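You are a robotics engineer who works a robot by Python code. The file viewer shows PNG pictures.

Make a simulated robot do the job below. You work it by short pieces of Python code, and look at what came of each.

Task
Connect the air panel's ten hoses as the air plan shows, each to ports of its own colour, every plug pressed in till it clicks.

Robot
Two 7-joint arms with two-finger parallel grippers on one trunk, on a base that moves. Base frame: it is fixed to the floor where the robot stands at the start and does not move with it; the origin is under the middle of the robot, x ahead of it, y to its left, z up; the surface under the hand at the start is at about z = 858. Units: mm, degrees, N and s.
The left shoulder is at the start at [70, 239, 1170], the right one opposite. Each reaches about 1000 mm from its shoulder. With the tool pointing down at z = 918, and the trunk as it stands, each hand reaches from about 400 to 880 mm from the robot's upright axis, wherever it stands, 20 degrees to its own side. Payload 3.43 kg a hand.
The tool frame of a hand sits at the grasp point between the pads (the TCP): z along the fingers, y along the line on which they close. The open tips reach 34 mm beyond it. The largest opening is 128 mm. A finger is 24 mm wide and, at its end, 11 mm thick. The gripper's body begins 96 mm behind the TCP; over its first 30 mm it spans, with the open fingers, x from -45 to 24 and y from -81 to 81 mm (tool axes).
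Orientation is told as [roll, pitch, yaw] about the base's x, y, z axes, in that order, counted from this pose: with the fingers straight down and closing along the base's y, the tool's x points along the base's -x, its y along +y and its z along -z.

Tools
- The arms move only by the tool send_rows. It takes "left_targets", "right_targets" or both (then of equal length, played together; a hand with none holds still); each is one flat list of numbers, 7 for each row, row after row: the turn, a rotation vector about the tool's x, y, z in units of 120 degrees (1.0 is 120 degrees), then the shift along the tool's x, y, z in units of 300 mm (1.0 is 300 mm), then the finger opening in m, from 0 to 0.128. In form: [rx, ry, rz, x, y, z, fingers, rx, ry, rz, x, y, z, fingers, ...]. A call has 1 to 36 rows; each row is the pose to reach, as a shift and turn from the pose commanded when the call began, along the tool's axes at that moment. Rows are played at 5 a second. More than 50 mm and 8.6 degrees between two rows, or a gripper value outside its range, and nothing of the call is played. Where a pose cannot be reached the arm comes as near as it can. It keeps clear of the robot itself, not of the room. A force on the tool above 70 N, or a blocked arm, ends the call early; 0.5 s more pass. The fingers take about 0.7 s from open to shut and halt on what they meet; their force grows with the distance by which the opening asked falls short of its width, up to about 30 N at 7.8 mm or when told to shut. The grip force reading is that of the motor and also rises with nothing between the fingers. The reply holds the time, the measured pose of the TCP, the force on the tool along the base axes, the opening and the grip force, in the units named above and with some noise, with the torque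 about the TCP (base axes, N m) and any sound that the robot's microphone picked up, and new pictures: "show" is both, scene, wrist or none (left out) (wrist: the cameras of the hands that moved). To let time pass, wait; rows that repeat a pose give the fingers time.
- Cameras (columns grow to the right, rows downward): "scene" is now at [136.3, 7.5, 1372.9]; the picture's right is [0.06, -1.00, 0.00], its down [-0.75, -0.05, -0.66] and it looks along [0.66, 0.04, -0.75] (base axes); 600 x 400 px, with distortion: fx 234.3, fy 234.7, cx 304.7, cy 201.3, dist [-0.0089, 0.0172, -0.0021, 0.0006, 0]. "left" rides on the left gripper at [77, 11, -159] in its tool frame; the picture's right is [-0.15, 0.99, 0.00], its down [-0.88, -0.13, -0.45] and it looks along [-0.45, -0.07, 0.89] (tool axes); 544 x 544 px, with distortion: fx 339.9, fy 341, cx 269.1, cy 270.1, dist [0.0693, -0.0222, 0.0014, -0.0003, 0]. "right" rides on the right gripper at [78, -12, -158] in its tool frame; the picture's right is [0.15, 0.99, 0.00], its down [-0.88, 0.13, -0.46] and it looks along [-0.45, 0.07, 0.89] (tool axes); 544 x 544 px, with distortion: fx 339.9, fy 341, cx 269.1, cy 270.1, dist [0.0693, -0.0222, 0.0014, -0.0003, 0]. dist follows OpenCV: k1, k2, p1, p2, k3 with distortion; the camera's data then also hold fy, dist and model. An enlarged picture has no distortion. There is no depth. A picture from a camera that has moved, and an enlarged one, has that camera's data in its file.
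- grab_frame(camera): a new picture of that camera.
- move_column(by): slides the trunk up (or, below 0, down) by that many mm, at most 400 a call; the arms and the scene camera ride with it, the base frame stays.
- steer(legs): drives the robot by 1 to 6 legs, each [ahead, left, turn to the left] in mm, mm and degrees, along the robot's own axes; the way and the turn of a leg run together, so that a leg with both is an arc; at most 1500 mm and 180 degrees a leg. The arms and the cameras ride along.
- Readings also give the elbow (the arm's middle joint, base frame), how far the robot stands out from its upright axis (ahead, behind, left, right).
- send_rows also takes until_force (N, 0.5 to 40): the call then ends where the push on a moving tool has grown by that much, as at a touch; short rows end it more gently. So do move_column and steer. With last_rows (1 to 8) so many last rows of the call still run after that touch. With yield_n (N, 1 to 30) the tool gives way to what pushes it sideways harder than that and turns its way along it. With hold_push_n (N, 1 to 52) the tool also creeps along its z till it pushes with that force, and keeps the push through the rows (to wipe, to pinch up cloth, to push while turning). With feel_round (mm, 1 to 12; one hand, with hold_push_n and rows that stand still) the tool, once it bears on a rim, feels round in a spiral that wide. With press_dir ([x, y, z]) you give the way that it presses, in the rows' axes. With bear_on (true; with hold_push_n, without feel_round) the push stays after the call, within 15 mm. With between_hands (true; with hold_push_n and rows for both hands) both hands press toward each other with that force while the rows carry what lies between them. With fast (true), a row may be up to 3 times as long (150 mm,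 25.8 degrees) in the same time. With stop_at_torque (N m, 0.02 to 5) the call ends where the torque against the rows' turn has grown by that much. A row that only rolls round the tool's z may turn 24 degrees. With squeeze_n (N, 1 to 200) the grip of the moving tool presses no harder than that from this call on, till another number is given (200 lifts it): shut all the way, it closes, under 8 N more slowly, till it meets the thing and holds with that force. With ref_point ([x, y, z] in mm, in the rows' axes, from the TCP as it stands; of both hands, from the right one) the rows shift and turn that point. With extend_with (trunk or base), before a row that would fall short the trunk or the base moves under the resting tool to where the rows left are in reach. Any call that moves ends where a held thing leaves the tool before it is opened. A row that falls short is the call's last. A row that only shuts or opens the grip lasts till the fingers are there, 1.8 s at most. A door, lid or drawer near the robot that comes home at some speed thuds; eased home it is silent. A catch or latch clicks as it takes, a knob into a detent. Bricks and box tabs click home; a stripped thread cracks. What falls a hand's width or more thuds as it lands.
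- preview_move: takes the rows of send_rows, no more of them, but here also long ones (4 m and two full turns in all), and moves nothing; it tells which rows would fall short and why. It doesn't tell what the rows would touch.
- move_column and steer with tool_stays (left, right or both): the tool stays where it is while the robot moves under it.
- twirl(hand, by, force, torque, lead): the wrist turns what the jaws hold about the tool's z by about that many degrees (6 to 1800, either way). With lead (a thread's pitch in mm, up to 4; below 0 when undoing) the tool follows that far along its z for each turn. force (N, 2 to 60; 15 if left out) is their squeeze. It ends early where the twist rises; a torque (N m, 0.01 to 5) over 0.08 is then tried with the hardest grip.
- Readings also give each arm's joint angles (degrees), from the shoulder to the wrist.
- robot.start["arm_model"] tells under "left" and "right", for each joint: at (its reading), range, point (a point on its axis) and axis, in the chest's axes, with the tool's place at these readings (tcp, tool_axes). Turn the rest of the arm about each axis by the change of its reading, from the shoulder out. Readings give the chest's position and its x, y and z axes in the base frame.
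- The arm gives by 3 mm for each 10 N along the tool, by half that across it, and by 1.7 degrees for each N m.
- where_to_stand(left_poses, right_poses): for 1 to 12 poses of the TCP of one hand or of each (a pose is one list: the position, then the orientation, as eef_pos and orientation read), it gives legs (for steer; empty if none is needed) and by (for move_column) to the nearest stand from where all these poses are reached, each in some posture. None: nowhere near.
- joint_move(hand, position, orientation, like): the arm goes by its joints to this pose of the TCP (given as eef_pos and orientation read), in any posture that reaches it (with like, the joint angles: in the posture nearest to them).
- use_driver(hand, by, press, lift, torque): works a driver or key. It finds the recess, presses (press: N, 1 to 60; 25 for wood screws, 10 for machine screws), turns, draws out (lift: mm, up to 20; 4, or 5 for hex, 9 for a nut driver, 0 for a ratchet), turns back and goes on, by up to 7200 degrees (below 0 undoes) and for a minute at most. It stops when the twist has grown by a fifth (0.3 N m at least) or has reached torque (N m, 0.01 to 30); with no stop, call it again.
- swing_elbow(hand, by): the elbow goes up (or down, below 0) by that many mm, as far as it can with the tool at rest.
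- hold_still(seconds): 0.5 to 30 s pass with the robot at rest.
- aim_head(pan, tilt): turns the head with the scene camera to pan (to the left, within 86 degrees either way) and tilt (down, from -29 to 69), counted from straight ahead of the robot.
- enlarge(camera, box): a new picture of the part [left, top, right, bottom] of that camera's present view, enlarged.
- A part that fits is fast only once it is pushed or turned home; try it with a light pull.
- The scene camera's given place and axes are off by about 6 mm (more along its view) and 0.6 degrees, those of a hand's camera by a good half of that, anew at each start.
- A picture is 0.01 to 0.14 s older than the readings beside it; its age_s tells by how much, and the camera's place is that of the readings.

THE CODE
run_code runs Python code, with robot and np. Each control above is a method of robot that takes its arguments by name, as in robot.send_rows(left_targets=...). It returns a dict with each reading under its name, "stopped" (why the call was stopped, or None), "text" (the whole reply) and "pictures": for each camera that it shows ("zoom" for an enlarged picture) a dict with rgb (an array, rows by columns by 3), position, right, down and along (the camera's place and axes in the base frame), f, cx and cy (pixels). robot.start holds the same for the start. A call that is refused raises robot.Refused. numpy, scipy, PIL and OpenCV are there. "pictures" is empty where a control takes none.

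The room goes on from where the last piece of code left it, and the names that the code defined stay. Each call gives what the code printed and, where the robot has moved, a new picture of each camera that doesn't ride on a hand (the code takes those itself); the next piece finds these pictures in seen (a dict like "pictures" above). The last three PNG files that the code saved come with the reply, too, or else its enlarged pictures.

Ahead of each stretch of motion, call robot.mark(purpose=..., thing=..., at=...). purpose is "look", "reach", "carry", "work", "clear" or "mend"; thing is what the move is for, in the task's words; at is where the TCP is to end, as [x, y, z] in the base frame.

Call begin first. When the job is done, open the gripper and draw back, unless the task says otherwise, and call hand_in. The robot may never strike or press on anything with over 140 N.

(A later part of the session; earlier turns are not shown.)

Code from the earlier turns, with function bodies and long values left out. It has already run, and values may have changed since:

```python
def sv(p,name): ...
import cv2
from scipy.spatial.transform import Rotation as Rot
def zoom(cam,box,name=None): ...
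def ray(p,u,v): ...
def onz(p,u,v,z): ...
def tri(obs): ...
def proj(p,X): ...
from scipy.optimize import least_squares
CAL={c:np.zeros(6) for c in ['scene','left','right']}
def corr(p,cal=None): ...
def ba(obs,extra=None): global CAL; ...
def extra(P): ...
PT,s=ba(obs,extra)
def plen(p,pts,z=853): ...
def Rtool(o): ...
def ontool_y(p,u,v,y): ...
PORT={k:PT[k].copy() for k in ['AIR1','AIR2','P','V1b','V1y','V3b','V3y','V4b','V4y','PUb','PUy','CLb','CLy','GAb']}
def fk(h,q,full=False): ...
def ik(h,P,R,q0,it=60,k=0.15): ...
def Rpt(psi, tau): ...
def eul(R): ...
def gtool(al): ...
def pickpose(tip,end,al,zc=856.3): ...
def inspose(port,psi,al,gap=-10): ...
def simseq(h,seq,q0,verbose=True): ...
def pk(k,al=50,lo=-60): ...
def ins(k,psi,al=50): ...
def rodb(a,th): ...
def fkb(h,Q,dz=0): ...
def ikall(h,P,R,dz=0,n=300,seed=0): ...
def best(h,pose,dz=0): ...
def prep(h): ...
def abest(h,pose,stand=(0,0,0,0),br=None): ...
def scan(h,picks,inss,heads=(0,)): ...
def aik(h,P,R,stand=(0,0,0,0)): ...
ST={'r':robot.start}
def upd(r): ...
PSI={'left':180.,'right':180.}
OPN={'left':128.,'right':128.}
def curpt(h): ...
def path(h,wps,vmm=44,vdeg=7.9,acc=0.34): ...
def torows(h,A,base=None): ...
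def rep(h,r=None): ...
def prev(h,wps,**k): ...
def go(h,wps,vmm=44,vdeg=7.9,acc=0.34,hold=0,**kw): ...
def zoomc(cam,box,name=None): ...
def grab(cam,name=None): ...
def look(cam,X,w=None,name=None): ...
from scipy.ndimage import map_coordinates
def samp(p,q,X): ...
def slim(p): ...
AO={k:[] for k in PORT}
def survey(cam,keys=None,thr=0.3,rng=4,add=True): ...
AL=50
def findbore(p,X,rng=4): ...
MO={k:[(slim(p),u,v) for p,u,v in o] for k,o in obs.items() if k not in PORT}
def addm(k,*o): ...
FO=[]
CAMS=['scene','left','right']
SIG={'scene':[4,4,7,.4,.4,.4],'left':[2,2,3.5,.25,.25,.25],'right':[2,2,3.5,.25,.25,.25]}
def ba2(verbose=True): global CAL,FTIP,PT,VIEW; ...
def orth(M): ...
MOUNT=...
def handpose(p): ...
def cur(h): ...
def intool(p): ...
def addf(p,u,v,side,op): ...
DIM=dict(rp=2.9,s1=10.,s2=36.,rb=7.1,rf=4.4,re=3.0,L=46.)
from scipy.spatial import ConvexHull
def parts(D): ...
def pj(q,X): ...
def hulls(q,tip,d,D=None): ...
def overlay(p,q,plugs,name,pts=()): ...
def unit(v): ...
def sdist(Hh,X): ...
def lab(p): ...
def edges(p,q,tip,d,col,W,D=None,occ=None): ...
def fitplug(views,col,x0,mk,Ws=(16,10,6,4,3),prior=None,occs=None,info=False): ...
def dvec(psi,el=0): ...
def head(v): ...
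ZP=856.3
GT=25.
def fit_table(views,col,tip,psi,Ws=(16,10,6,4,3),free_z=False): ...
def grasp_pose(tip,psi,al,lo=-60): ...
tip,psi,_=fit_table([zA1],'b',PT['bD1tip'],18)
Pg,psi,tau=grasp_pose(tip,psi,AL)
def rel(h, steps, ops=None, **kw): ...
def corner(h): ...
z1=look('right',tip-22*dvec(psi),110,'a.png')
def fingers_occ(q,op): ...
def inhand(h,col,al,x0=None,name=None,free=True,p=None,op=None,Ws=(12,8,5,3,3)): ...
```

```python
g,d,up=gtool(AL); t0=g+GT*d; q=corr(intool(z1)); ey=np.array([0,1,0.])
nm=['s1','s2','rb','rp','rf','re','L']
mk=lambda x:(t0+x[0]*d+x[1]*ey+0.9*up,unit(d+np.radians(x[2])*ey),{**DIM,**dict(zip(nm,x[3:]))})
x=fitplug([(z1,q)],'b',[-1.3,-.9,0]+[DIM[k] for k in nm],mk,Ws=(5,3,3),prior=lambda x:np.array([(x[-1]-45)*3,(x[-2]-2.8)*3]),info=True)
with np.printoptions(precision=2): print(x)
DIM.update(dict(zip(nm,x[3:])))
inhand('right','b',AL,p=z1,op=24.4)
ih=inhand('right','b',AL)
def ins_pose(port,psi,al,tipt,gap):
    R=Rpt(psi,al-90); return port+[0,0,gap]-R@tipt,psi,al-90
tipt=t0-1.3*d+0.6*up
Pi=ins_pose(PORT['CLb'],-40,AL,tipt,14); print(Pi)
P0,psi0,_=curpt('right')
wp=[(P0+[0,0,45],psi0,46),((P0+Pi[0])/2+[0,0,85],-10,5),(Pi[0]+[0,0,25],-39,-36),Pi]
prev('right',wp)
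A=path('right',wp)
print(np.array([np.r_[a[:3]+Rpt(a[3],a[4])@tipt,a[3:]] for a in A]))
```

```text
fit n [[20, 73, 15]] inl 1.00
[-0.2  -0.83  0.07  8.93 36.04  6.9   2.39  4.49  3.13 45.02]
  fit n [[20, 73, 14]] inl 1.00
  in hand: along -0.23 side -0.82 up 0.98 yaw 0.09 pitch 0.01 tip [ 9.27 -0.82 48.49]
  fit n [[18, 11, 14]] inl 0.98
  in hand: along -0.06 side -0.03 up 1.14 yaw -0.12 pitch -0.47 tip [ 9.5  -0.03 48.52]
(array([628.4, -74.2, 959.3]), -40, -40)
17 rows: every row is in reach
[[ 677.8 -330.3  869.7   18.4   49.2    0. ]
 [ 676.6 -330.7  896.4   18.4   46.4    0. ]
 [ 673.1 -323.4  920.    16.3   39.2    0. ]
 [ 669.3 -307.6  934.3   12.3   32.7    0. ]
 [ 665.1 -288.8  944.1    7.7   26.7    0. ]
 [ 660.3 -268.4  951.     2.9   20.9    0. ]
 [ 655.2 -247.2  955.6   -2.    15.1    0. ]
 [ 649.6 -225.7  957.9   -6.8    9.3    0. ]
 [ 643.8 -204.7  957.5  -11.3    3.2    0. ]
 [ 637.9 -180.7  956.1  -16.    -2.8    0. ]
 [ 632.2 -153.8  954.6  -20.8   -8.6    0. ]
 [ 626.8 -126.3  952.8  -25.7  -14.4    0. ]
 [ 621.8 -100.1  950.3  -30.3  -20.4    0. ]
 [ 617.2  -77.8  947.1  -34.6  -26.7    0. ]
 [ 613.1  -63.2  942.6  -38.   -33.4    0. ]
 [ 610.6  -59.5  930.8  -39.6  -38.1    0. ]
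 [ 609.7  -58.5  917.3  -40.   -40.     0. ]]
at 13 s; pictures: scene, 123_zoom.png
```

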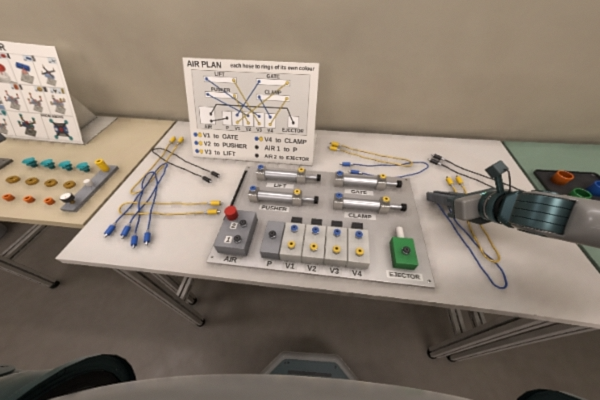

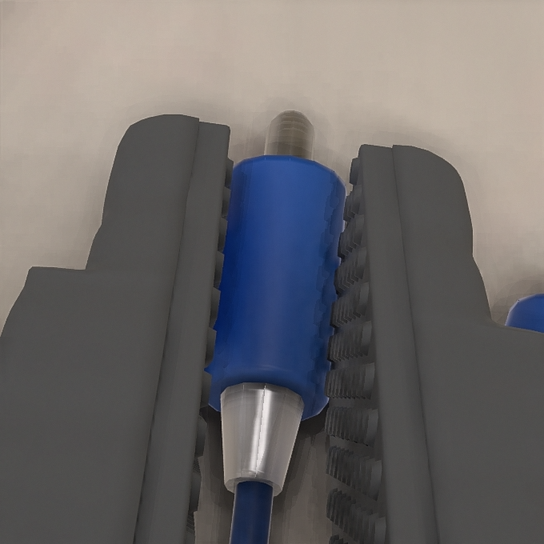

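```python
tipt=ih[0]
Pi=ins_pose(PORT['CLb'],-40,AL,tipt,14)
wp=[(P0+[0,0,45],psi0,46),((P0+Pi[0])/2+[0,0,105],-10,5),(Pi[0]+[0,0,30],-39,-36),Pi]
robot.mark(purpose='carry',thing='blue hose plug to CLAMP blue port',at=[float(x) for x in Pi[0]])
go('right',wp)
ih=inhand('right','b',AL)
grab('right','a.png')
zh=look('right',PORT['CLb']+[0,0,18],130,'b.png')
zs=look('scene',PORT['CLb']+[0,0,18],None,'c.png')
```

```text
right t 18.0 pos [626.6 -72.7 961.3] psi -39.9 tau -40.0 F [-1.1, 0.7, -0.9] T [-0.01, 0.01, -0.01] open 12.2 grip 29.9 q [89.6, 29.6, -93.1, 83.4, -50.0, 84.7, 90.4] stopped None
   ["right joints allow a turn about the tool's z of: [110.0, -270.0]"]
   err [-1.3  1.2  0.7]
  fit n [[22, 11, 16]] inl 0.75
  in hand: along 1.19 side -0.47 up -0.07 yaw -1.22 pitch 2.70 tip [ 9.38 -0.47 50.25]
at 18 s; pictures: scene, a.png, b.png, c.png
```

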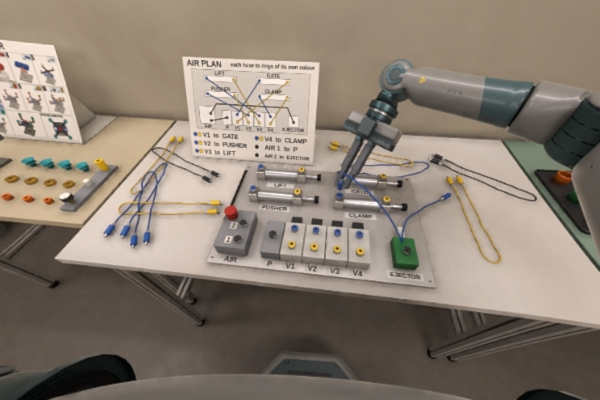

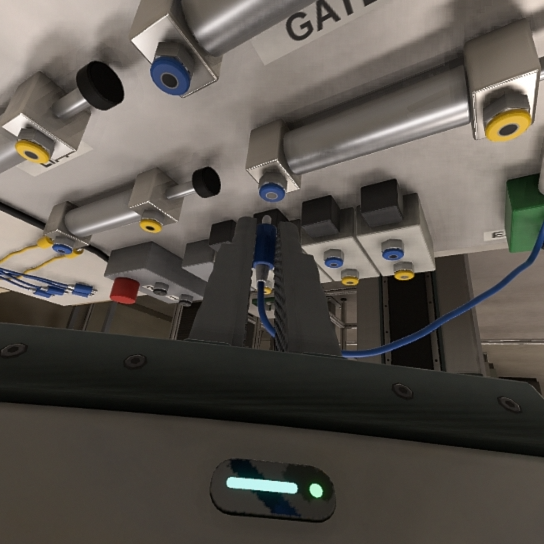

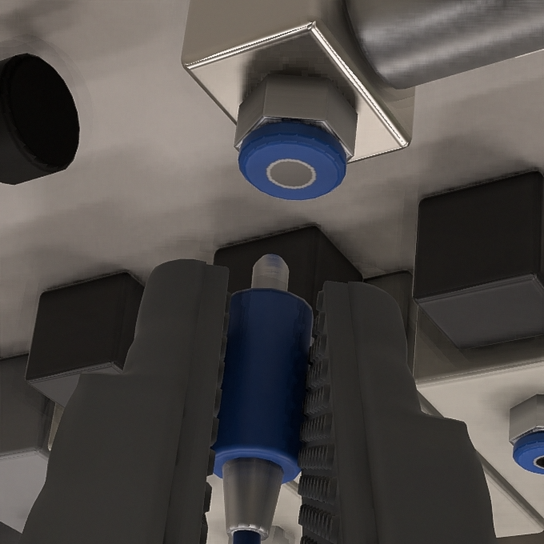

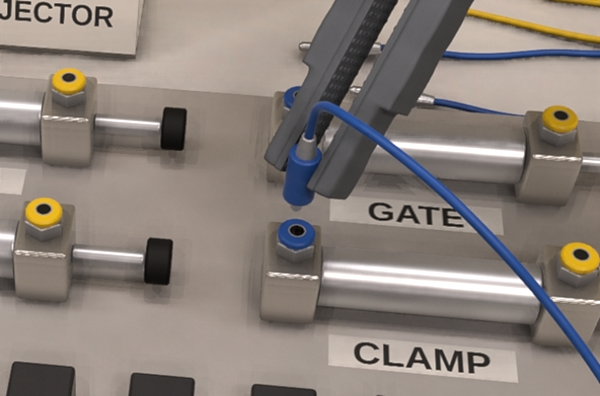

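```python
import inspect
VSIG={'scene':[.7,.7,.7,.05,.05,.05],'left':[1,1,1,.08,.08,.08],'right':[1,1,1,.08,.08,.08]}
def vkey(p): return (p['cam'],)+tuple(np.round(p['position'],1))
def ba2(verbose=True):
    global CAL,PT,VIEW,FTIP
    O={**{k:v for k,v in AO.items() if v},**MO}; keys=list(O)
    views={}; rows=[]
    for i,k in enumerate(keys):
        for p,u,v in O[k]:
            vid=views.setdefault(vkey(p),len(views))
            rows.append((i,vid,CAMS.index(p['cam']),np.array(p['position'],float),orth(np.stack([p['right'],p['down'],p['along']],1)),[(u-p['cx'])/p['f'],(v-p['cy'])/p['f']],0.12 if k in AO else (0.3 if k.startswith('scr') else 0.8)))
    pi,vi,ci,pos,RM,xy,sg=[np.array(c) for c in zip(*rows)]
    X0=np.array([PORT[k] if k in PORT else (PT[k] if k in PT else tri([(corr(p),u,v) for p,u,v in O[k]])[0]) for k in keys]); nv=len(views)
    sig=np.array([SIG[c] for c in CAMS]); idx={k:i for i,k in enumerate(keys)}; vs=np.array([VSIG[k[0]] for k in views])
    G=[[idx[k] for k in g] for g in (['V1b','V1y','V2b','V2y','V3b','V3y','V4b','V4y','P'],['PUb','PUy','CLb','CLy','GAb','GAy','LIb','LIy'],['AIR1','AIR2'],['scrFL','scrBR'])]
    tips=[i for k,i in idx.items() if k.endswith('tip')]
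    def res(x):
        cal=x[:18].reshape(3,6); ft=x[18:21]; V=x[21:21+6*nv].reshape(nv,6); X=x[21+6*nv:].reshape(-1,3)
        c=cal[ci]+V[vi]
        d=np.einsum('nji,nj->ni',RM,X[pi]-pos)-c[:,:3]; d=Rot.from_rotvec(np.radians(c[:,3:])).inv().apply(d)
        r=[((d[:,:2]-xy*d[:,2:])/sg[:,None]).ravel(),(cal/sig).ravel(),(V/vs).ravel(),(ft-[12,1,34])/np.array([.5,1,.5])]
        for g in G: r.append((X[g,2]-X[g,2].mean())/0.05)
        r.append((X[tips,2]-X[tips,2].mean())/1.); r.append([(X[tips,2].mean()-ZP)/0.7])
        cd={c:cal[i] for i,c in enumerate(CAMS)}
        for q,u,v,side,op in FO:
            q=corr(q,cd); d=np.array([ft[0],side*(op/2+ft[1]),ft[2]])-q['position']; z=d@q['along']
            r.append(np.array([d@q['right']-z*(u-q['cx'])/q['f'],d@q['down']-z*(v-q['cy'])/q['f']])/0.25)
        return np.concatenate(r)
    x0=np.concatenate([np.concatenate([CAL[c] for c in CAMS]),FTIP,np.concatenate([VIEW.get(k,np.zeros(6)) for k in views]),X0.ravel()])
    s=least_squares(res,x0,loss='soft_l1',f_scale=2.,max_nfev=30)
    CAL={c:s.x[6*i:6*i+6] for i,c in enumerate(CAMS)}; FTIP=s.x[18:21]; VIEW=dict(zip(views,s.x[21:21+6*nv].reshape(nv,6)))
    PT=dict(zip(keys,s.x[21+6*nv:].reshape(-1,3)))
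    for k in PORT: PORT[k]=PT[k].copy()
    sd=np.sqrt(np.diag(np.linalg.inv(s.jac.T@s.jac)))
    if verbose:
        with np.printoptions(precision=2):
            print('cost',round(s.cost,1),len(s.fun),'ftip',FTIP)
            for i,c in enumerate(CAMS): print(c,CAL[c],'+-',sd[6*i:6*i+6])
            print('view rms',np.sqrt((np.array(list(VIEW.values()))**2).mean(0)),'worst',np.abs(s.fun).max().round(1))
        print({k:PORT[k].round(1).tolist() for k in ['AIR1','V1b','V4y','EJ','CLb','GAy','LIb']})
    return s
def corrv(p): return corr(p,{p['cam']:CAL[p['cam']]+VIEW.get(vkey(p),0)})
survey('right',rng=6,thr=0.12); survey('scene',thr=0.12)
s=ba2()
print(VIEW[vkey(zh)],VIEW[vkey(zs)])
x=fitplug([(zh,corrv(zh)),(zs,corrv(zs))],'b',np.r_[PORT['CLb']+[0,0,14.5],0,0],lambda x:(x[:3],unit(np.array([np.radians(x[3]),np.radians(x[4]),-1]))),Ws=(12,8,5,3,3),occs=[fingers_occ(corr(intool(zh)),12.2),[]],info=True)
with np.printoptions(precision=2): print(x[:3]-PORT['CLb'],x[3:])
dd=unit(np.array([np.radians(x[3]),np.radians(x[4]),-1]))
overlay(zh,corrv(zh),[(x[:3],dd)],'a.png',[PORT['CLb']]); overlay(zs,corrv(zs),[(x[:3],dd)],'b.png',[PORT['CLb']])
def tool_from(q):
    # true tool pose from a refined camera pose
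    m,M=MOUNT[q['cam']]; c=CAL[q['cam']]; Rc=np.stack([q['right'],q['down'],q['along']],1)@Rot.from_rotvec(np.radians(c[3:])).as_matrix().T
    R=Rc@M.T; return q['position']-Rc@c[:3]-R@m,R
Pt,Rt=tool_from(corrv(zh)); print(Pt,'tip in tool',Rt.T@(x[:3]-Pt))
with np.printoptions(precision=2): print('by in-hand model',Pt+Rt@inhand('right','b',AL,p=z1,op=24.4)[0]*[1,1,1]-PORT['CLb'])
```

```text
right V3b(-1.4,-0.2|0.03) V3y(-2.0,-0.0|0.02) V4b(-1.3,-0.5|0.03) V4y(-1.8,-0.5|0.02) PUb(-0.8,2.0|0.04) PUy(-0.7,0.6|0.01) CLb(-0.6,-0.3|0.08) CLy(-0.5,-1.0|0.01) GAb(-0.0,-0.5|0.06) LIy(-0.1,0.3|0.01)
scene AIR1(-0.0,0.0|0.05) AIR2(-0.1,-0.1|0.04) P(-0.0,-0.0|0.04) V1b(0.0,-0.1|0.02) V1y(-0.1,-0.0|0.01) V3b(-0.1,-0.1|0.02) V3y(-0.1,-0.1|0.01) V4b(-0.1,-0.1|0.02) V4y(-0.0,-0.1|0.01) PUb(0.2,0.0|0.02) PUy(0.1,-0.1|0.01) CLb(0.2,-0.1|0.04) CLy(-0.0,-0.2|0.01) LIb(0.1,0.1|0.04) LIy(0.2,-0.1|0.02) GAy(0.2,-0.2|0.02) V2b(-0.2,-0.1|0.02) V2y(-0.1,-0.1|0.01) EJ(-0.1,-0.2|0.04)
cost 31.4 488 ftip [11.88  0.81 34.11]
scene [-1.33  8.32 -6.51 -0.62 -0.1   0.34] +- [1.02 0.81 1.35 0.05 0.07 0.07]
left [-0.5  -1.42  2.31  0.2   0.1  -0.23] +- [1.37 1.36 1.68 0.11 0.11 0.1 ]
right [ 3.91  2.07 -3.35  0.03 -0.35  0.27] +- [0.3  0.46 0.76 0.06 0.08 0.07]
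view rms [0.3  0.22 0.36 0.02 0.03 0.02] worst 2.1
{'AIR1': [459.4, 182.6, 906.8], 'V1b': [499.6, 53.2, 901.7], 'V4y': [444.5, -99.5, 901.7], 'EJ': [456.3, -207.4, 897.5], 'CLb': [609.9, -58.9, 903.7], 'GAy': [692.2, -188.8, 903.7], 'LIb': [713.8, 174.9, 903.7]}
[-0.5  0.   0.6  0.1  0.   0. ] [-0.  -0.1  0.2 -0.  -0.   0. ]
  fit n [[21, 9, 15], [10, 59, 6]] inl 0.86
[-0.23  2.2  14.2 ] [1.76 0.61]
[626.6 -72.  960.9] tip in tool [10.1 -0.7 47.6]
  fit n [[20, 73, 14]] inl 1.00
  in hand: along -0.15 side -0.82 up 0.86 yaw 0.12 pitch 0.04 tip [ 9.23 -0.82 48.63]
by in-hand model [-1.2   3.13 14.02]
at 18 s; pictures: a.png, b.png
```

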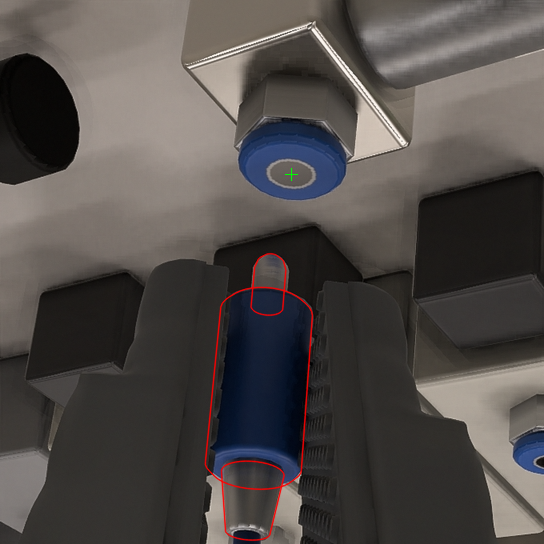

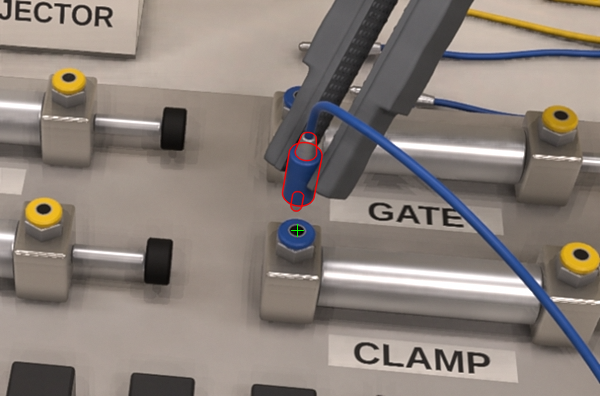

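```python
robot.mark(purpose='work',thing='blue hose plug into CLAMP blue port',at=[float(v) for v in Pt+[0.3,-2.3,-23.2]])
o=np.array([0.3,-2.3,0])
steps=[o*.7+[0,0,-3],o+[0,0,-7],o+[0,0,-11]]+[o+[0,0,-z] for z in np.arange(13,23.1,1.5)]
r=rel('right',steps,until_force=8)
zh=look('right',PORT['CLb']+[0,0,12],130,'a.png')
zs=look('scene',PORT['CLb']+[0,0,12],None,'b.png')
```

```text
right t 20.4 pos [627.9 -74.  942. ] psi -39.9 tau -40.3 F [-0.8, 1.0, 6.8] T [0.14, 0.14, 0.0] open 12.2 grip 29.9 q [88.0, 29.7, -93.5, 82.7, -50.8, 84.0, 89.0] stopped None
   ["right joints allow a turn about the tool's z of: [110.0, -270.0]"]
at 20 s; pictures: scene, a.png, b.png
```

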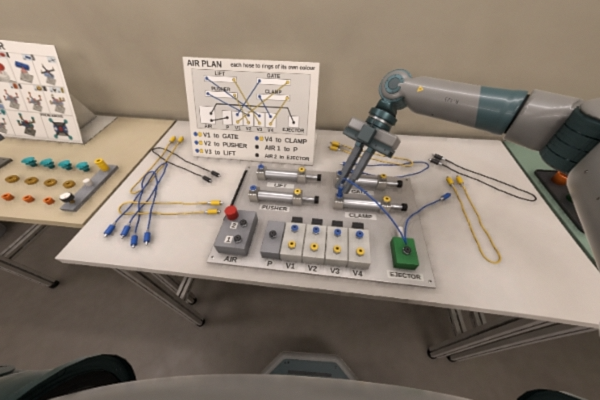

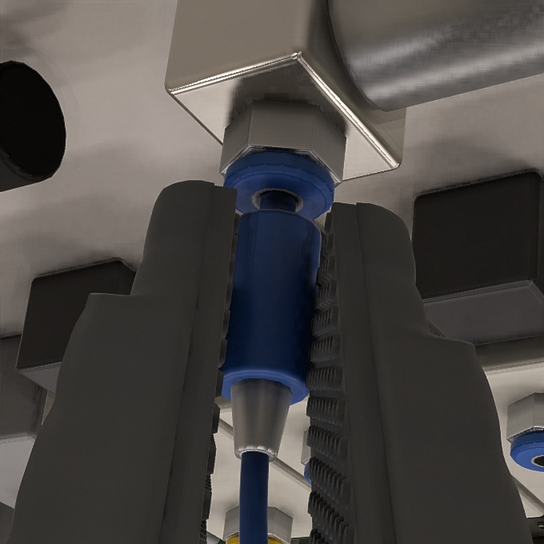

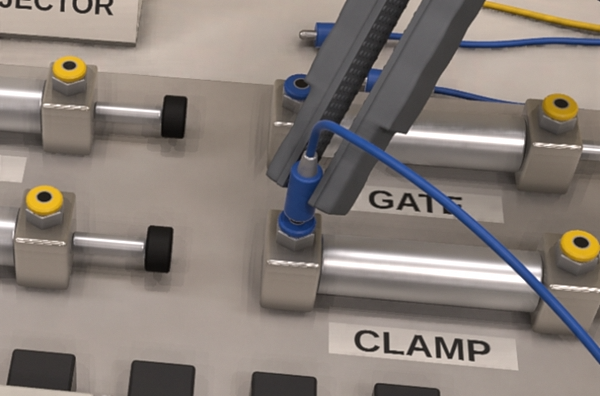

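```python
def fit2(zh,zs,col,k,z0,h,info=True,Ws=(12,8,5,3,3)):
    x=fitplug([(zh,pnp(zh)),(zs,pnp(zs))],col,np.r_[PORT[k]+[0,0,z0],0,0],lambda x:(x[:3],unit(np.array([np.radians(x[3]),np.radians(x[4]),-1]))),Ws=Ws,occs=[fingers_occ(corr(intool(zh)),ST['r'][h+'_opening']),[]],info=info)
    return x
dh=dvec(-40)
r=rel('right',[np.array([0,0,-z])-dh*min(z*.15,1.2) for z in np.arange(1,10.1,1.)],until_force=15)
print(r['text'][-400:])
zh=look('right',PORT['CLb']+[0,0,12],130,'a.png')
zs=look('scene',PORT['CLb']+[0,0,12],None,'b.png')
```

```text
right t 22.5 pos [627.2 -75.1 936.4] psi -40.1 tau -40.5 F [4.8, 1.8, 16.1] T [0.22, 0.16, -0.05] open 12.2 grip 30.1 q [87.4, 29.7, -93.6, 82.6, -51.0, 83.7, 88.7] stopped None
   ["right joints allow a turn about the tool's z of: [110.0, -270.0]", 'heard: snap']
83.7, 88.7]
right_elbow: [514.9, -423.3, 1150.4]
right joints allow a turn about the tool's z of: [110.0, -270.0]
trunk travel left (down, up): [-651.0, 289.0]
robot x, y, heading: [58.4, 2.4, -0.1]
stands out: [755.0, 299.0, 693.0, 498.0]
chest position: [58.5, 1.8, 1169.1]
chest axes: [[1.0, 0.0002, -0.0025], [-0.0002, 1.0, -0.0015], [0.0025, 0.0015, 1.0]]
head pan, tilt: [3.6, 48.7]
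heard: snap
at 23 s; pictures: scene, a.png, b.png
```

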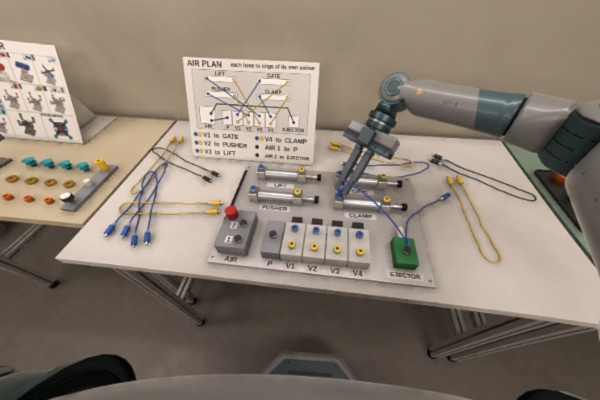

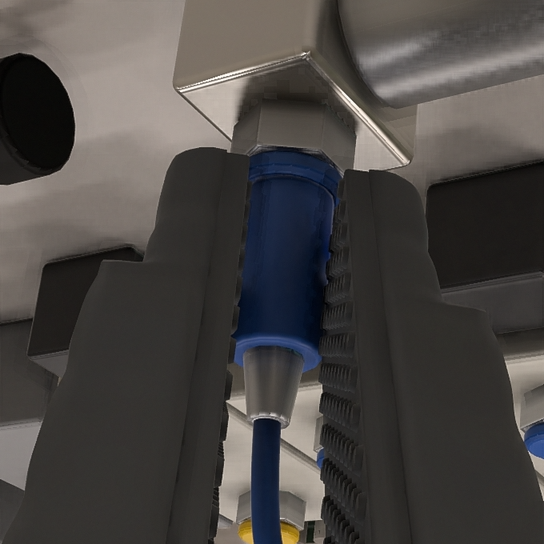

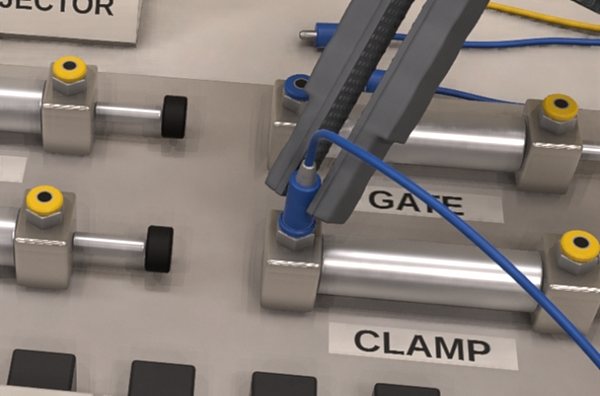

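```python
r=rel('right',[np.array([0,0,z])+dh*1.2*min(z/7,1) for z in (3,6,8.5,10,10,10)])
zh=look('right',PORT['CLb']+[0,0,12],130,'a.png')
```

```text
right t 23.8 pos [628.6 -73.7 936.4] psi -40.2 tau -39.9 F [2.9, 3.8, -2.0] T [0.15, -0.12, -0.06] open 12.2 grip 30.3 q [87.6, 29.8, -94.0, 83.2, -51.4, 83.1, 89.1] stopped None
   ["right joints allow a turn about the tool's z of: [110.0, -270.0]"]
at 24 s; pictures: scene, a.png
```

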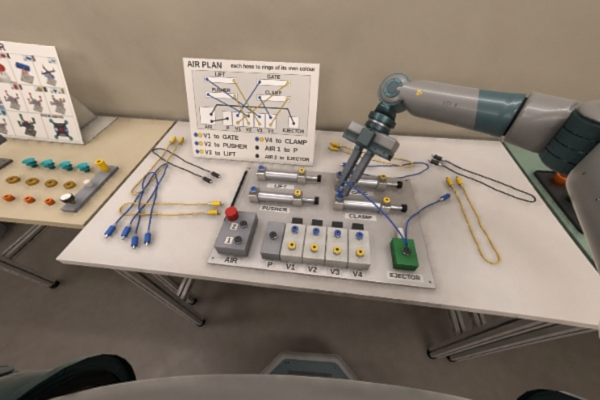

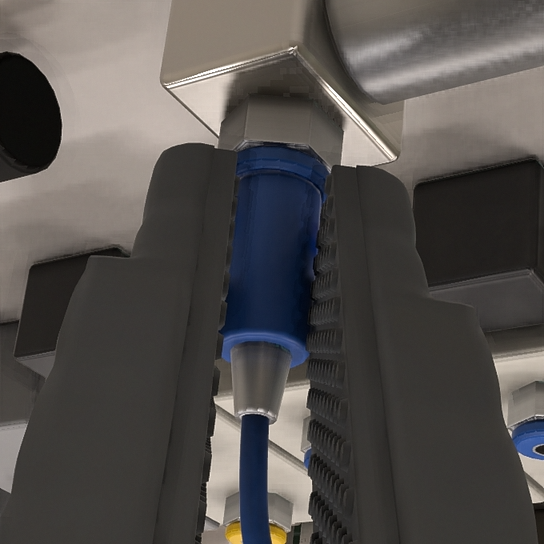

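```python
ps=grab('scene'); X=onz(corr(ps),446,197,ZP); print(X)
zq=look('scene',X,None,'a.png')
zw=zoomc('scene',[320,140,520,273],'b.png')
```

```text
[ 663.7 -378.2  856.3]
at 24 s; pictures: a.png, b.png
```

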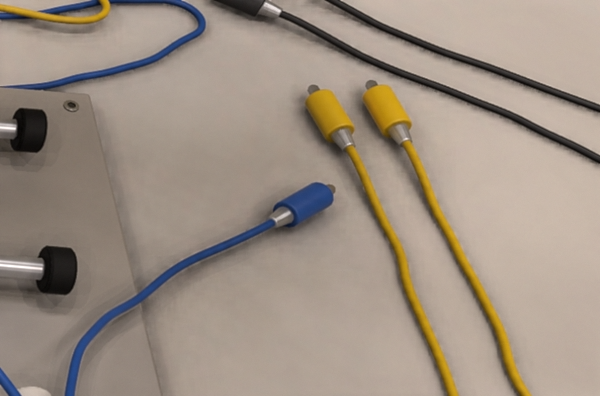

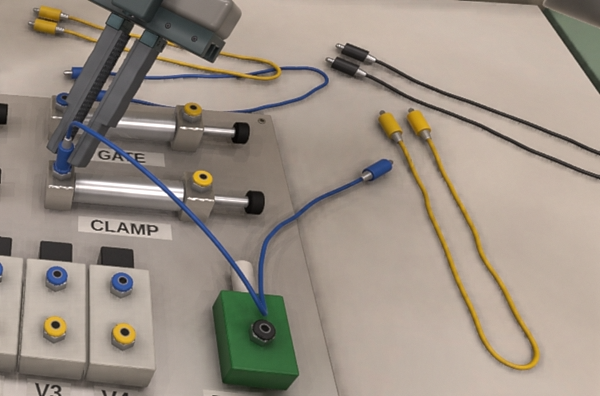

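```python
def colmask(p,col):
    L=lab(p)
    return {'b':L[...,2]<-14,'y':L[...,2]>32,'k':(L[...,0]<30)&(np.abs(L[...,2])<9)}[col]
def findplug(p,col,X,psi0=None,rad=40,z=None,name=None,q=None):
    q=q or corr(p); M=colmask(p,col).astype(np.float32); z=z or ZP
    gx=np.arange(-rad-45,rad+45.1,1.); GX,GY=np.meshgrid(gx,gx,indexing='ij'); U=pj(q,np.stack([X[0]+GX,X[1]+GY,np.full_like(GX,z)],-1))
    T=map_coordinates(M,[U[...,1],U[...,0]],order=1).astype(np.float32); best=[]
    kx=np.arange(-34,34.1); KX,KY=np.meshgrid(kx,kx,indexing='ij')
    for a in (np.arange(0,360,5.) if psi0 is None else psi0+np.arange(-40,41,4.)):
        c,s_=np.cos(np.radians(a)),np.sin(np.radians(a)); al=KX*c+KY*s_; la=-KX*s_+KY*c
        K=1.*((abs(al)<13.5)&(abs(la)<6.5))-0.7*((abs(al)<13.5)&(abs(la)>9)&(abs(la)<12))-0.7*((al>17)&(al<32)&(abs(la)<6))+0.7*((al<-24)&(al>-33)&(abs(la)<2.5))-0.5*((al<-17)&(al>-22)&(abs(la)<6))
        S=cv2.filter2D(T,-1,K.astype(np.float32),borderType=cv2.BORDER_CONSTANT); S=np.where(np.hypot(GX,GY)<rad,S-0.3*np.hypot(GX,GY),-1e9); i=np.unravel_index(S.argmax(),S.shape)
        best.append((S[i],a,GX[i],GY[i]))
    sc,a,dx,dy=max(best); tip=np.array([X[0]+dx,X[1]+dy,z])+22.4*dvec(a)
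    ppm=q['f']/((tip-q['position'])@q['along'])
    x=fitplug([(p,q)],col,np.r_[tip,a,0],lambda x:(x[:3],dvec(x[3],x[4])),tuple(max(3,w*ppm) for w in (2,1.2,.7,.4,.3)),prior=lambda x:np.array([(x[2]-z)*30,x[4]*10]),info=True)
    if name: overlay(p,q,[(x[:3],dvec(x[3],x[4]))],name)
    print('  plug tip',x[:3],'psi %.1f'%x[3],'score %.0f'%sc); return x[:3],x[3]
tip,psi=findplug(zq,'b',X,name='a.png')
Pg,psi,tau=grasp_pose(tip,psi,AL,lo=-150)
print(abest('right',(Pg,psi,tau),(58,0,0,0),1))
P0,psi0,tau0=curpt('right'); R0=cur('right')[1]
wp=[(P0-R0[:,2]*2,psi0,tau0,26),(P0-R0[:,2]*60,psi0,tau0,26),((P0+Pg)/2+[10,-20,130],(psi0+psi)/2,5,26),(Pg+[0,0,50],psi,tau,24)]
prev('right',wp)
```

```text
fit n [[10, 69, 7]] inl 1.00
  plug tip [ 675.7 -394.   856.3] psi 304.0 score 355
(np.float64(16.55688476862599), array([ 100.4,   38.3, -128.4,  120.2, -130.9,   98.4,  144.6]))
16 rows: every row is in reach
at 24 s; pictures: scene, a.png
```

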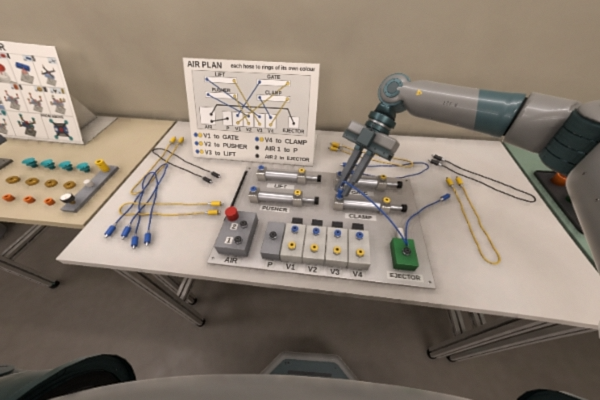

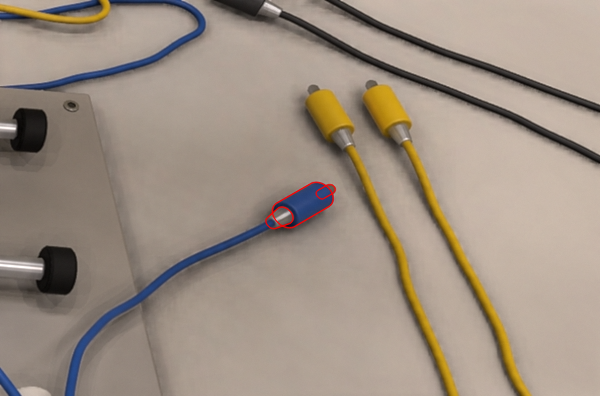

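```python
def go(h,wps,vmm=44,vdeg=7.9,acc=0.34,pre=None,post=None,hold=0,**kw):
    if pre is not None: OPN[h]=pre
    A=path(h,wps,vmm,vdeg,acc); P,psi,tau=curpt(h); n0=0
    if hold: A=np.vstack([A]+[A[-1:]]*hold)
    if post is not None: A=np.vstack([A,A[-1],np.r_[A[-1,:5],post]])
    first=True
    while len(A):
        n=len(A) if len(A)<=35 else min(35,len(A)-3); rows=torows(h,A[:n])
        if first and pre is not None: rows=[0.,0,0,0,0,0,pre/1000]+rows
        first=False
        r=upd(robot.send_rows(**{h+'_targets':rows},**kw)); PSI[h]=A[n-1,3]; OPN[h]=A[n-1,5]; A=A[n:]
        if r['stopped']: break
    rep(h,r); print('   err',cur(h)[0]-wps[-1][0]); return r
def rep(h,r=None):
    r=r or ST['r']; P,psi,tau=curpt(h)
    print(h,'t',r.get('time'),'pos',P,'psi %.1f tau %.1f'%(psi,tau),'F',r.get(h+'_force'),'open',r.get(h+'_opening'),'grip',r.get(h+'_grip_force'),'q',np.round(r.get(h+'_joint angles')).astype(int))
    ex=[l for l in r['text'].split('\n') if not any(l.startswith(k) for k in ['left_','right_','time','trunk','robot x','stands','chest','head pan','right joints allow','left joints allow'])]
    if ex: print('  ',ex)
def F3(P): return [float(round(v,1)) for v in P]
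def refine_plug(h,col,tip,psi,name='a.png'):
    p=look(h,tip-22*dvec(psi),130); q=corr(p)
    tip,psi=findplug(p,col,tip-22.4*dvec(psi),psi,rad=12)
    zp=ZP+0.5*(cur(h)[0][2]-ST['r'][h+'_eef_pos'][2])
    P,R=cur(h); occ=fingers_occ(corr(intool(p)),ST['r'][h+'_opening'])
    x=fitplug([(p,q)],col,np.r_[tip,psi,0],lambda x:(x[:3],dvec(x[3],x[4])),(4,3),prior=lambda x:np.array([(x[2]-zp)*2,x[4]*.7]),occs=[occ],info=True)
    overlay(p,q,[(x[:3],dvec(x[3],x[4]))],name); print('  refined',x,'z prior %.1f'%zp)
    return x[:3],x[3],x[4]
robot.mark(purpose='reach',thing='other plug of the blue hose (V4 to CLAMP)',at=F3(Pg))
go('right',wp[1:],pre=26)
tip2,psi2,el=refine_plug('right','b',tip,psi)
grab('right','b.png')
```

```text
right t 28.9 pos [ 651.4 -358.5  934. ] psi -55.8 tau 50.0 F [-0.1, 1.0, 0.0] open 24.3 grip 0.1 q [ 105   41 -124  123 -127  102  140]
   err [-0.1 -0.5  2.7]
  fit n [[18, 73, 16]] inl 0.99
  plug tip [ 675.2 -394.   856.3] psi -56.2 score 368
  fit n [[18, 72, 16]] inl 0.98
  refined [ 675.7 -394.8  854.4  -56.2    1. ] z prior 855.7
at 29 s; pictures: scene, a.png, b.png
```

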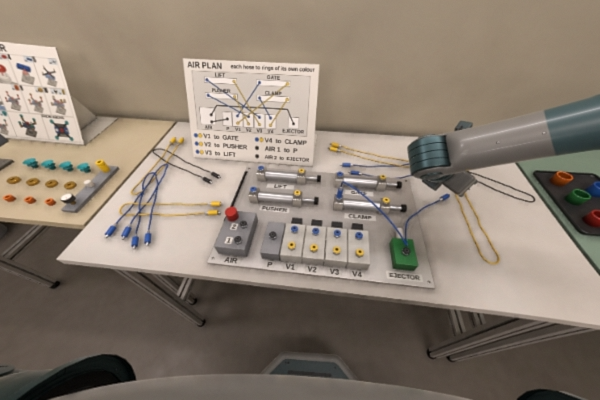

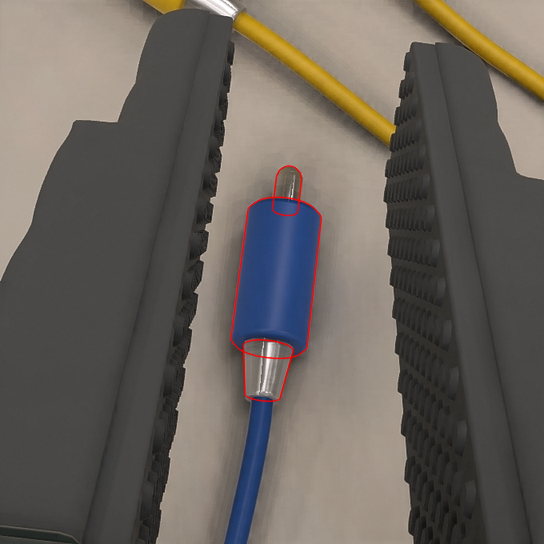

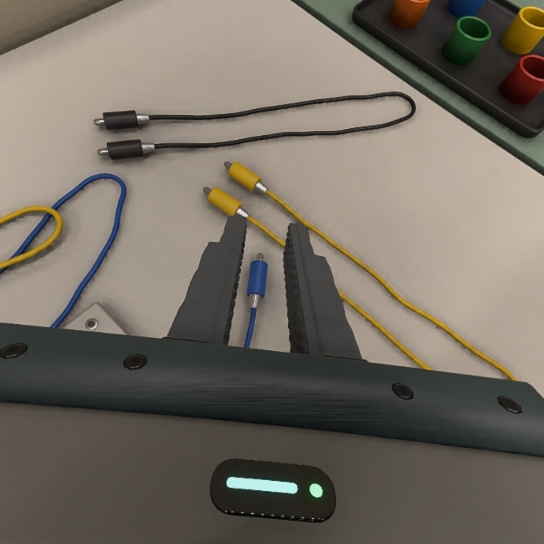

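```python
def refine_plug(h,col,tip,psi,name='a.png',rad=12):
    p=look(h,tip-22*dvec(psi),130); q=corr(p)
    tip,psi=findplug(p,col,tip-22.4*dvec(psi),psi,rad=rad)
    zp=ZP+0.5*(cur(h)[0][2]-ST['r'][h+'_eef_pos'][2])
    P,R=cur(h); occ=fingers_occ(corr(intool(p)),ST['r'][h+'_opening'])
    x=fitplug([(p,q)],col,np.r_[tip,psi,0],lambda x:(x[:3],dvec(x[3],x[4])),(4,3),prior=lambda x:np.array([(x[2]-22*np.sin(np.radians(x[4]))-zp)*12,x[4]*.7]),occs=[occ],info=True)
    overlay(p,q,[(x[:3],dvec(x[3],x[4]))],name); print('  refined',x,'z prior %.1f'%zp)
    return np.r_[x[:2],zp],x[3],x[4]
def grip(h,col,tip,psi,al,name='b.png'):
    Pg,psi,tau=grasp_pose(tip,psi,al,lo=PSI[h]-180)
    go(h,[(Pg+[0,0,-0.3],psi,tau)],vmm=22,post=0)
    return inhand(h,col,al,name=name)
tip2,psi2,el=refine_plug('right','b',tip,psi)
ih=grip('right','b',tip2,psi2,AL)
```

```text
fit n [[17, 73, 16]] inl 0.99
  plug tip [ 675.2 -394.   856.3] psi -56.2 score 366
  fit n [[17, 72, 16]] inl 0.98
  refined [ 675.7 -394.8  854.3  -56.2    0.8] z prior 855.7
right t 31.0 pos [ 650.6 -360.8  880.5] psi -55.8 tau 50.3 F [0.4, -0.4, 0.3] open 13.0 grip 29.6 q [ 100   39 -127  121 -132  100  144]
   err [-1.  -2.   0.1]
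  fit n [[17, 13, 16]] inl 1.00
  in hand: along -0.63 side 0.40 up -0.18 yaw 0.99 pitch 0.38 tip [ 8.12  0.4  48.93]
at 31 s; pictures: scene, a.png, b.png
```

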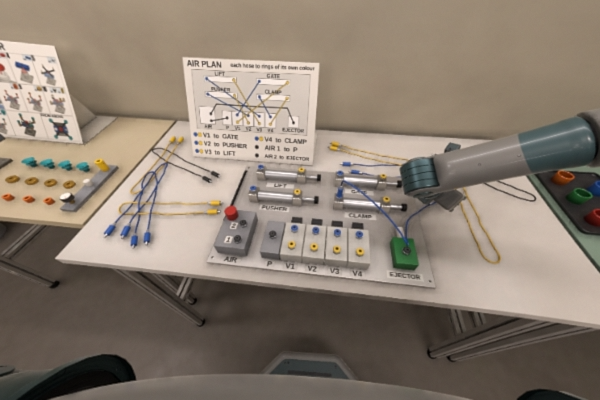

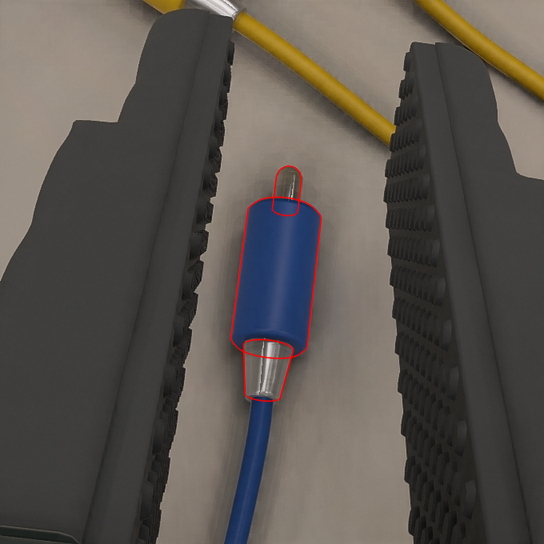

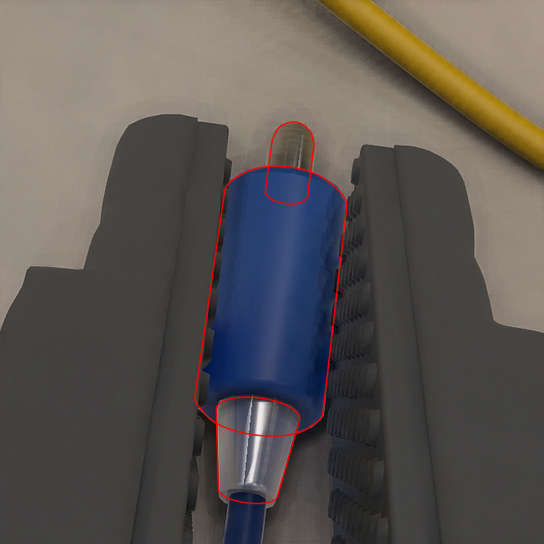

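```python
def carry(h,k,psi,al,tipt,via=None,lift=45,midz=105,thing='',check=False,gap=14):
    Pi=ins_pose(PORT[k],psi,al,tipt,gap); P0,psi0,tau0=curpt(h)
    via=via or [((P0+Pi[0])/2+[0,0,midz],(psi0+psi)/2,(tau0+Pi[2])/2)]
    wp=[(P0+[0,0,lift],psi0,tau0-4)]+via+[(Pi[0]+[0,0,30],psi+np.clip((via[-1][1]-psi)*.05,-3,3),Pi[2]+4),Pi]
    r=prev(h,wp)
    if check or 'every row is in reach' not in r['text']: return wp
    robot.mark(purpose='carry',thing=thing,at=F3(Pi[0]))
    go(h,wp); return wp
def pnp(cam,thr=0.12,rng=5,skip=()):
    # refine this view's camera pose on the free ports
    p0=grab(cam); q0=corr(p0); H,Wd=p0['rgb'].shape[:2]; ob=[]
    for k in PORT:
        if k in DONE or k in skip or (PORT[k]-q0['position'])@q0['along']<30: continue
        u,v=proj(q0,PORT[k])
        if not(8<u<Wd-8 and 8<v<H-8): continue
        w=Wd//6; hh=H//6; l=int(np.clip(u-w/2,0,Wd-w)); t=int(np.clip(v-hh/2,0,H-hh))
        p=zoomc(cam,[l,t,l+w,t+hh]); uv,o,f=findbore(p,PORT[k],rng if cam!='scene' else 2.5)
        if f<thr: ob.append((k,slim(p),uv)); AO[k].append((slim(p),*uv))
    def res(c):
        r=[c/np.array(VSIG[cam])]
        for k,p,uv in ob:
            q=corr(p,{cam:CAL[cam]+c}); z=(PORT[k]-q['position'])@q['along']; r.append((pj(q,PORT[k])-uv)*z/q['f']/0.15)
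        return np.concatenate(r)
    s=least_squares(res,np.zeros(6),loss='soft_l1',f_scale=2.); VIEW[vkey(p0)]=s.x
    with np.printoptions(precision=2): print('  pnp',cam,len(ob),[k for k,_,_ in ob] if cam!='scene' else '',s.x,'worst %.1f'%np.abs(s.fun).max())
def slim(p): return {k:v for k,v in p.items() if k not in('rgb','fl','lab')}
DONE={'CLb'}
def align(h,col,k,ih,use_scene=True):
    pnp(h); pnp('scene')
    zh=look(h,PORT[k]+[0,0,22],110); zs=look('scene',PORT[k]+[0,0,18],None)
    qh,qs=corrv(zh),corrv(zs); Pt,Rt=tool_from(qh); t0=Pt+Rt@ih[0]; d0=Rt@ih[1]
    mk=lambda x:(x[:3],unit(np.array([np.radians(x[3]),np.radians(x[4]),-1])))
    x0=np.r_[t0,np.degrees(d0[:2])]
    occ=fingers_occ(corr(intool(zh)),ST['r'][h+'_opening']); occs=[]
    for s in (-1,1):
        X=np.array([[a,s*y,z] for a in (-12,12) for y in (6.5,17.5) for z in (-50,34.3)])@Rt.T+Pt; U=pj(qs,X)
        if (Rt[:,1]*s)@(qs['position']-Pt)>0: occs.append(U[ConvexHull(U).vertices])
    V=[(zh,qh),(zs,qs)] if use_scene else [(zh,qh)]
    x=fitplug(V,col,x0,mk,Ws=(8,5,3,3),occs=[occ,occs],info=True,prior=lambda x:np.r_[(x[:3]-t0)*.7,(x[3:]-x0[3:])*.5])
    overlay(zh,qh,[mk(x)],'a.png',[PORT[k]]); overlay(zs,qs,[mk(x)],'b.png',[PORT[k]])
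    with np.printoptions(precision=2): print('  offset: model',t0-PORT[k],x0[3:],' fit',x[:3]-PORT[k],x[3:])
    return x[:3]-PORT[k],x[3:],t0-PORT[k]
wp=carry('right','V4b',-45,AL,ih[0],thing='blue hose plug to V4 blue port')
off=align('right','b','V4b',ih)
```

```text
15 rows: every row is in reach
right t 34.6 pos [ 513.9 -119.4  959.7] psi -45.5 tau -40.0 F [0.1, 0.5, 0.3] open 12.9 grip 29.9 q [ 91  45 -96 112 -52  72 104]
   err [5.5 0.4 1.3]
  pnp right 8 ['P', 'V1b', 'V1y', 'V3b', 'V4b', 'V4y', 'V2b', 'EJ'] [ 0.4   2.29  1.69 -0.06  0.02 -0.04] worst 2.3
  pnp scene 16  [-0.02 -0.18  0.18 -0.02  0.    0.01] worst 0.5
  fit n [[21, 13, 15], [5, 47, 4]] inl 0.94
  offset: model [ 3.37  1.91 16.91] [-0.3  -0.68]  fit [ 4.4   1.46 17.39] [ 0.37 -0.25]
at 35 s; pictures: scene, a.png, b.png
```

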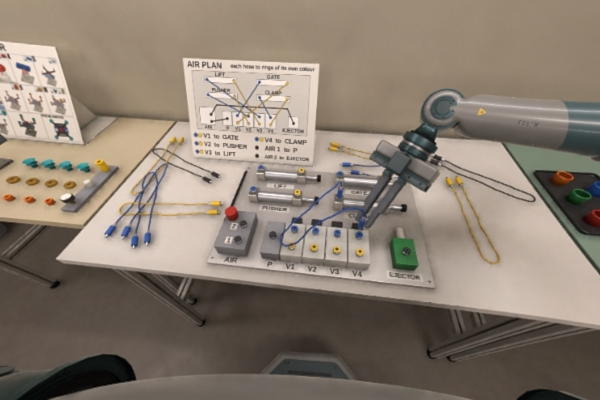

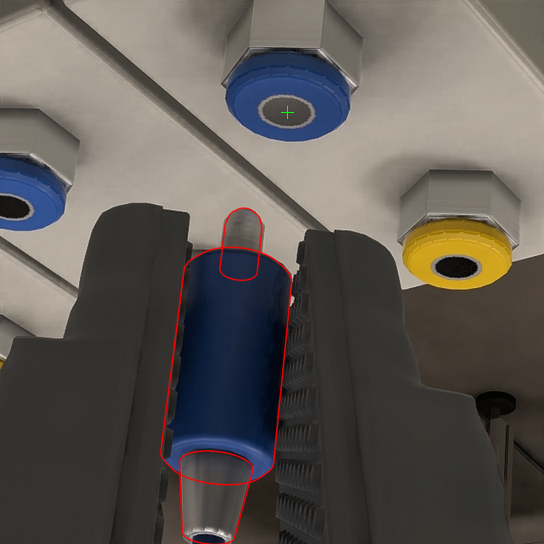

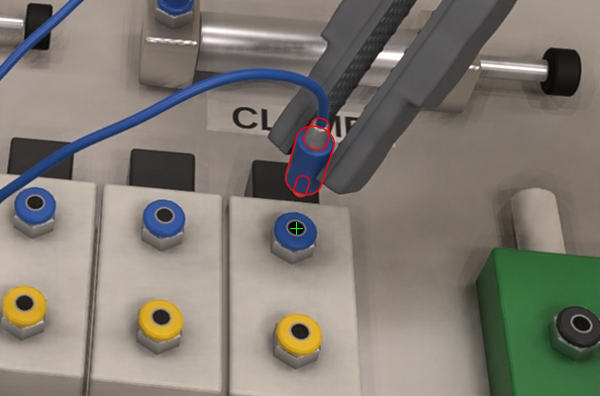

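```python
zw=zoomc('scene',[255,160,405,260],'a.png')
grab('right','b.png'); grab('left','c.png')
```

```text
at 35 s; pictures: a.png, b.png, c.png
```

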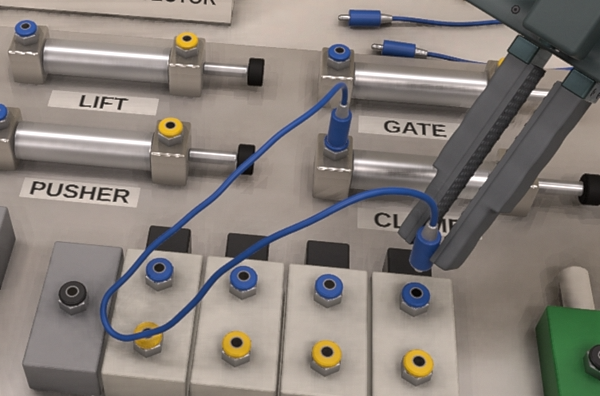

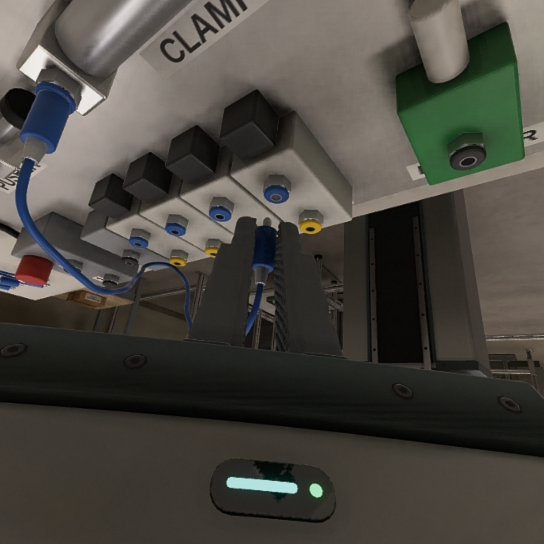

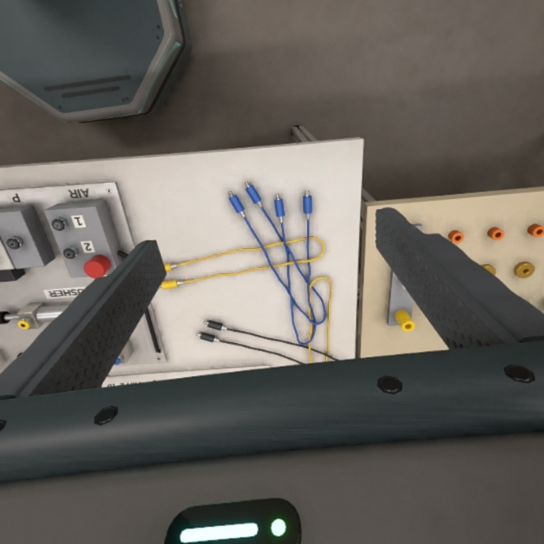

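```python
P0,psi0,tau0=curpt('right')
wp=[(P0+[10,-40,70],-20,-30),(np.array([545,-250,1080.]),40,0),(np.array([545,-300,1040.]),85,20)]
r=prev('right',wp)
if 'every row is in reach' in r['text']:
    robot.mark(purpose='mend',thing='blue hose loop off the free valve ports',at=[545,-300,1040])
    go('right',wp)
    zw=zoomc('scene',[290,130,530,290],'a.png')
```

```text
21 rows: every row is in reach
right t 39.8 pos [ 541.1 -300.9 1039.6] psi 85.1 tau 20.2 F [0.3, 0.3, 0.0] open 12.9 grip 29.9 q [ 90  68 -74 121 -72  86 -30]
   err [-3.9 -0.9 -0.4]
at 40 s; pictures: scene, a.png
```

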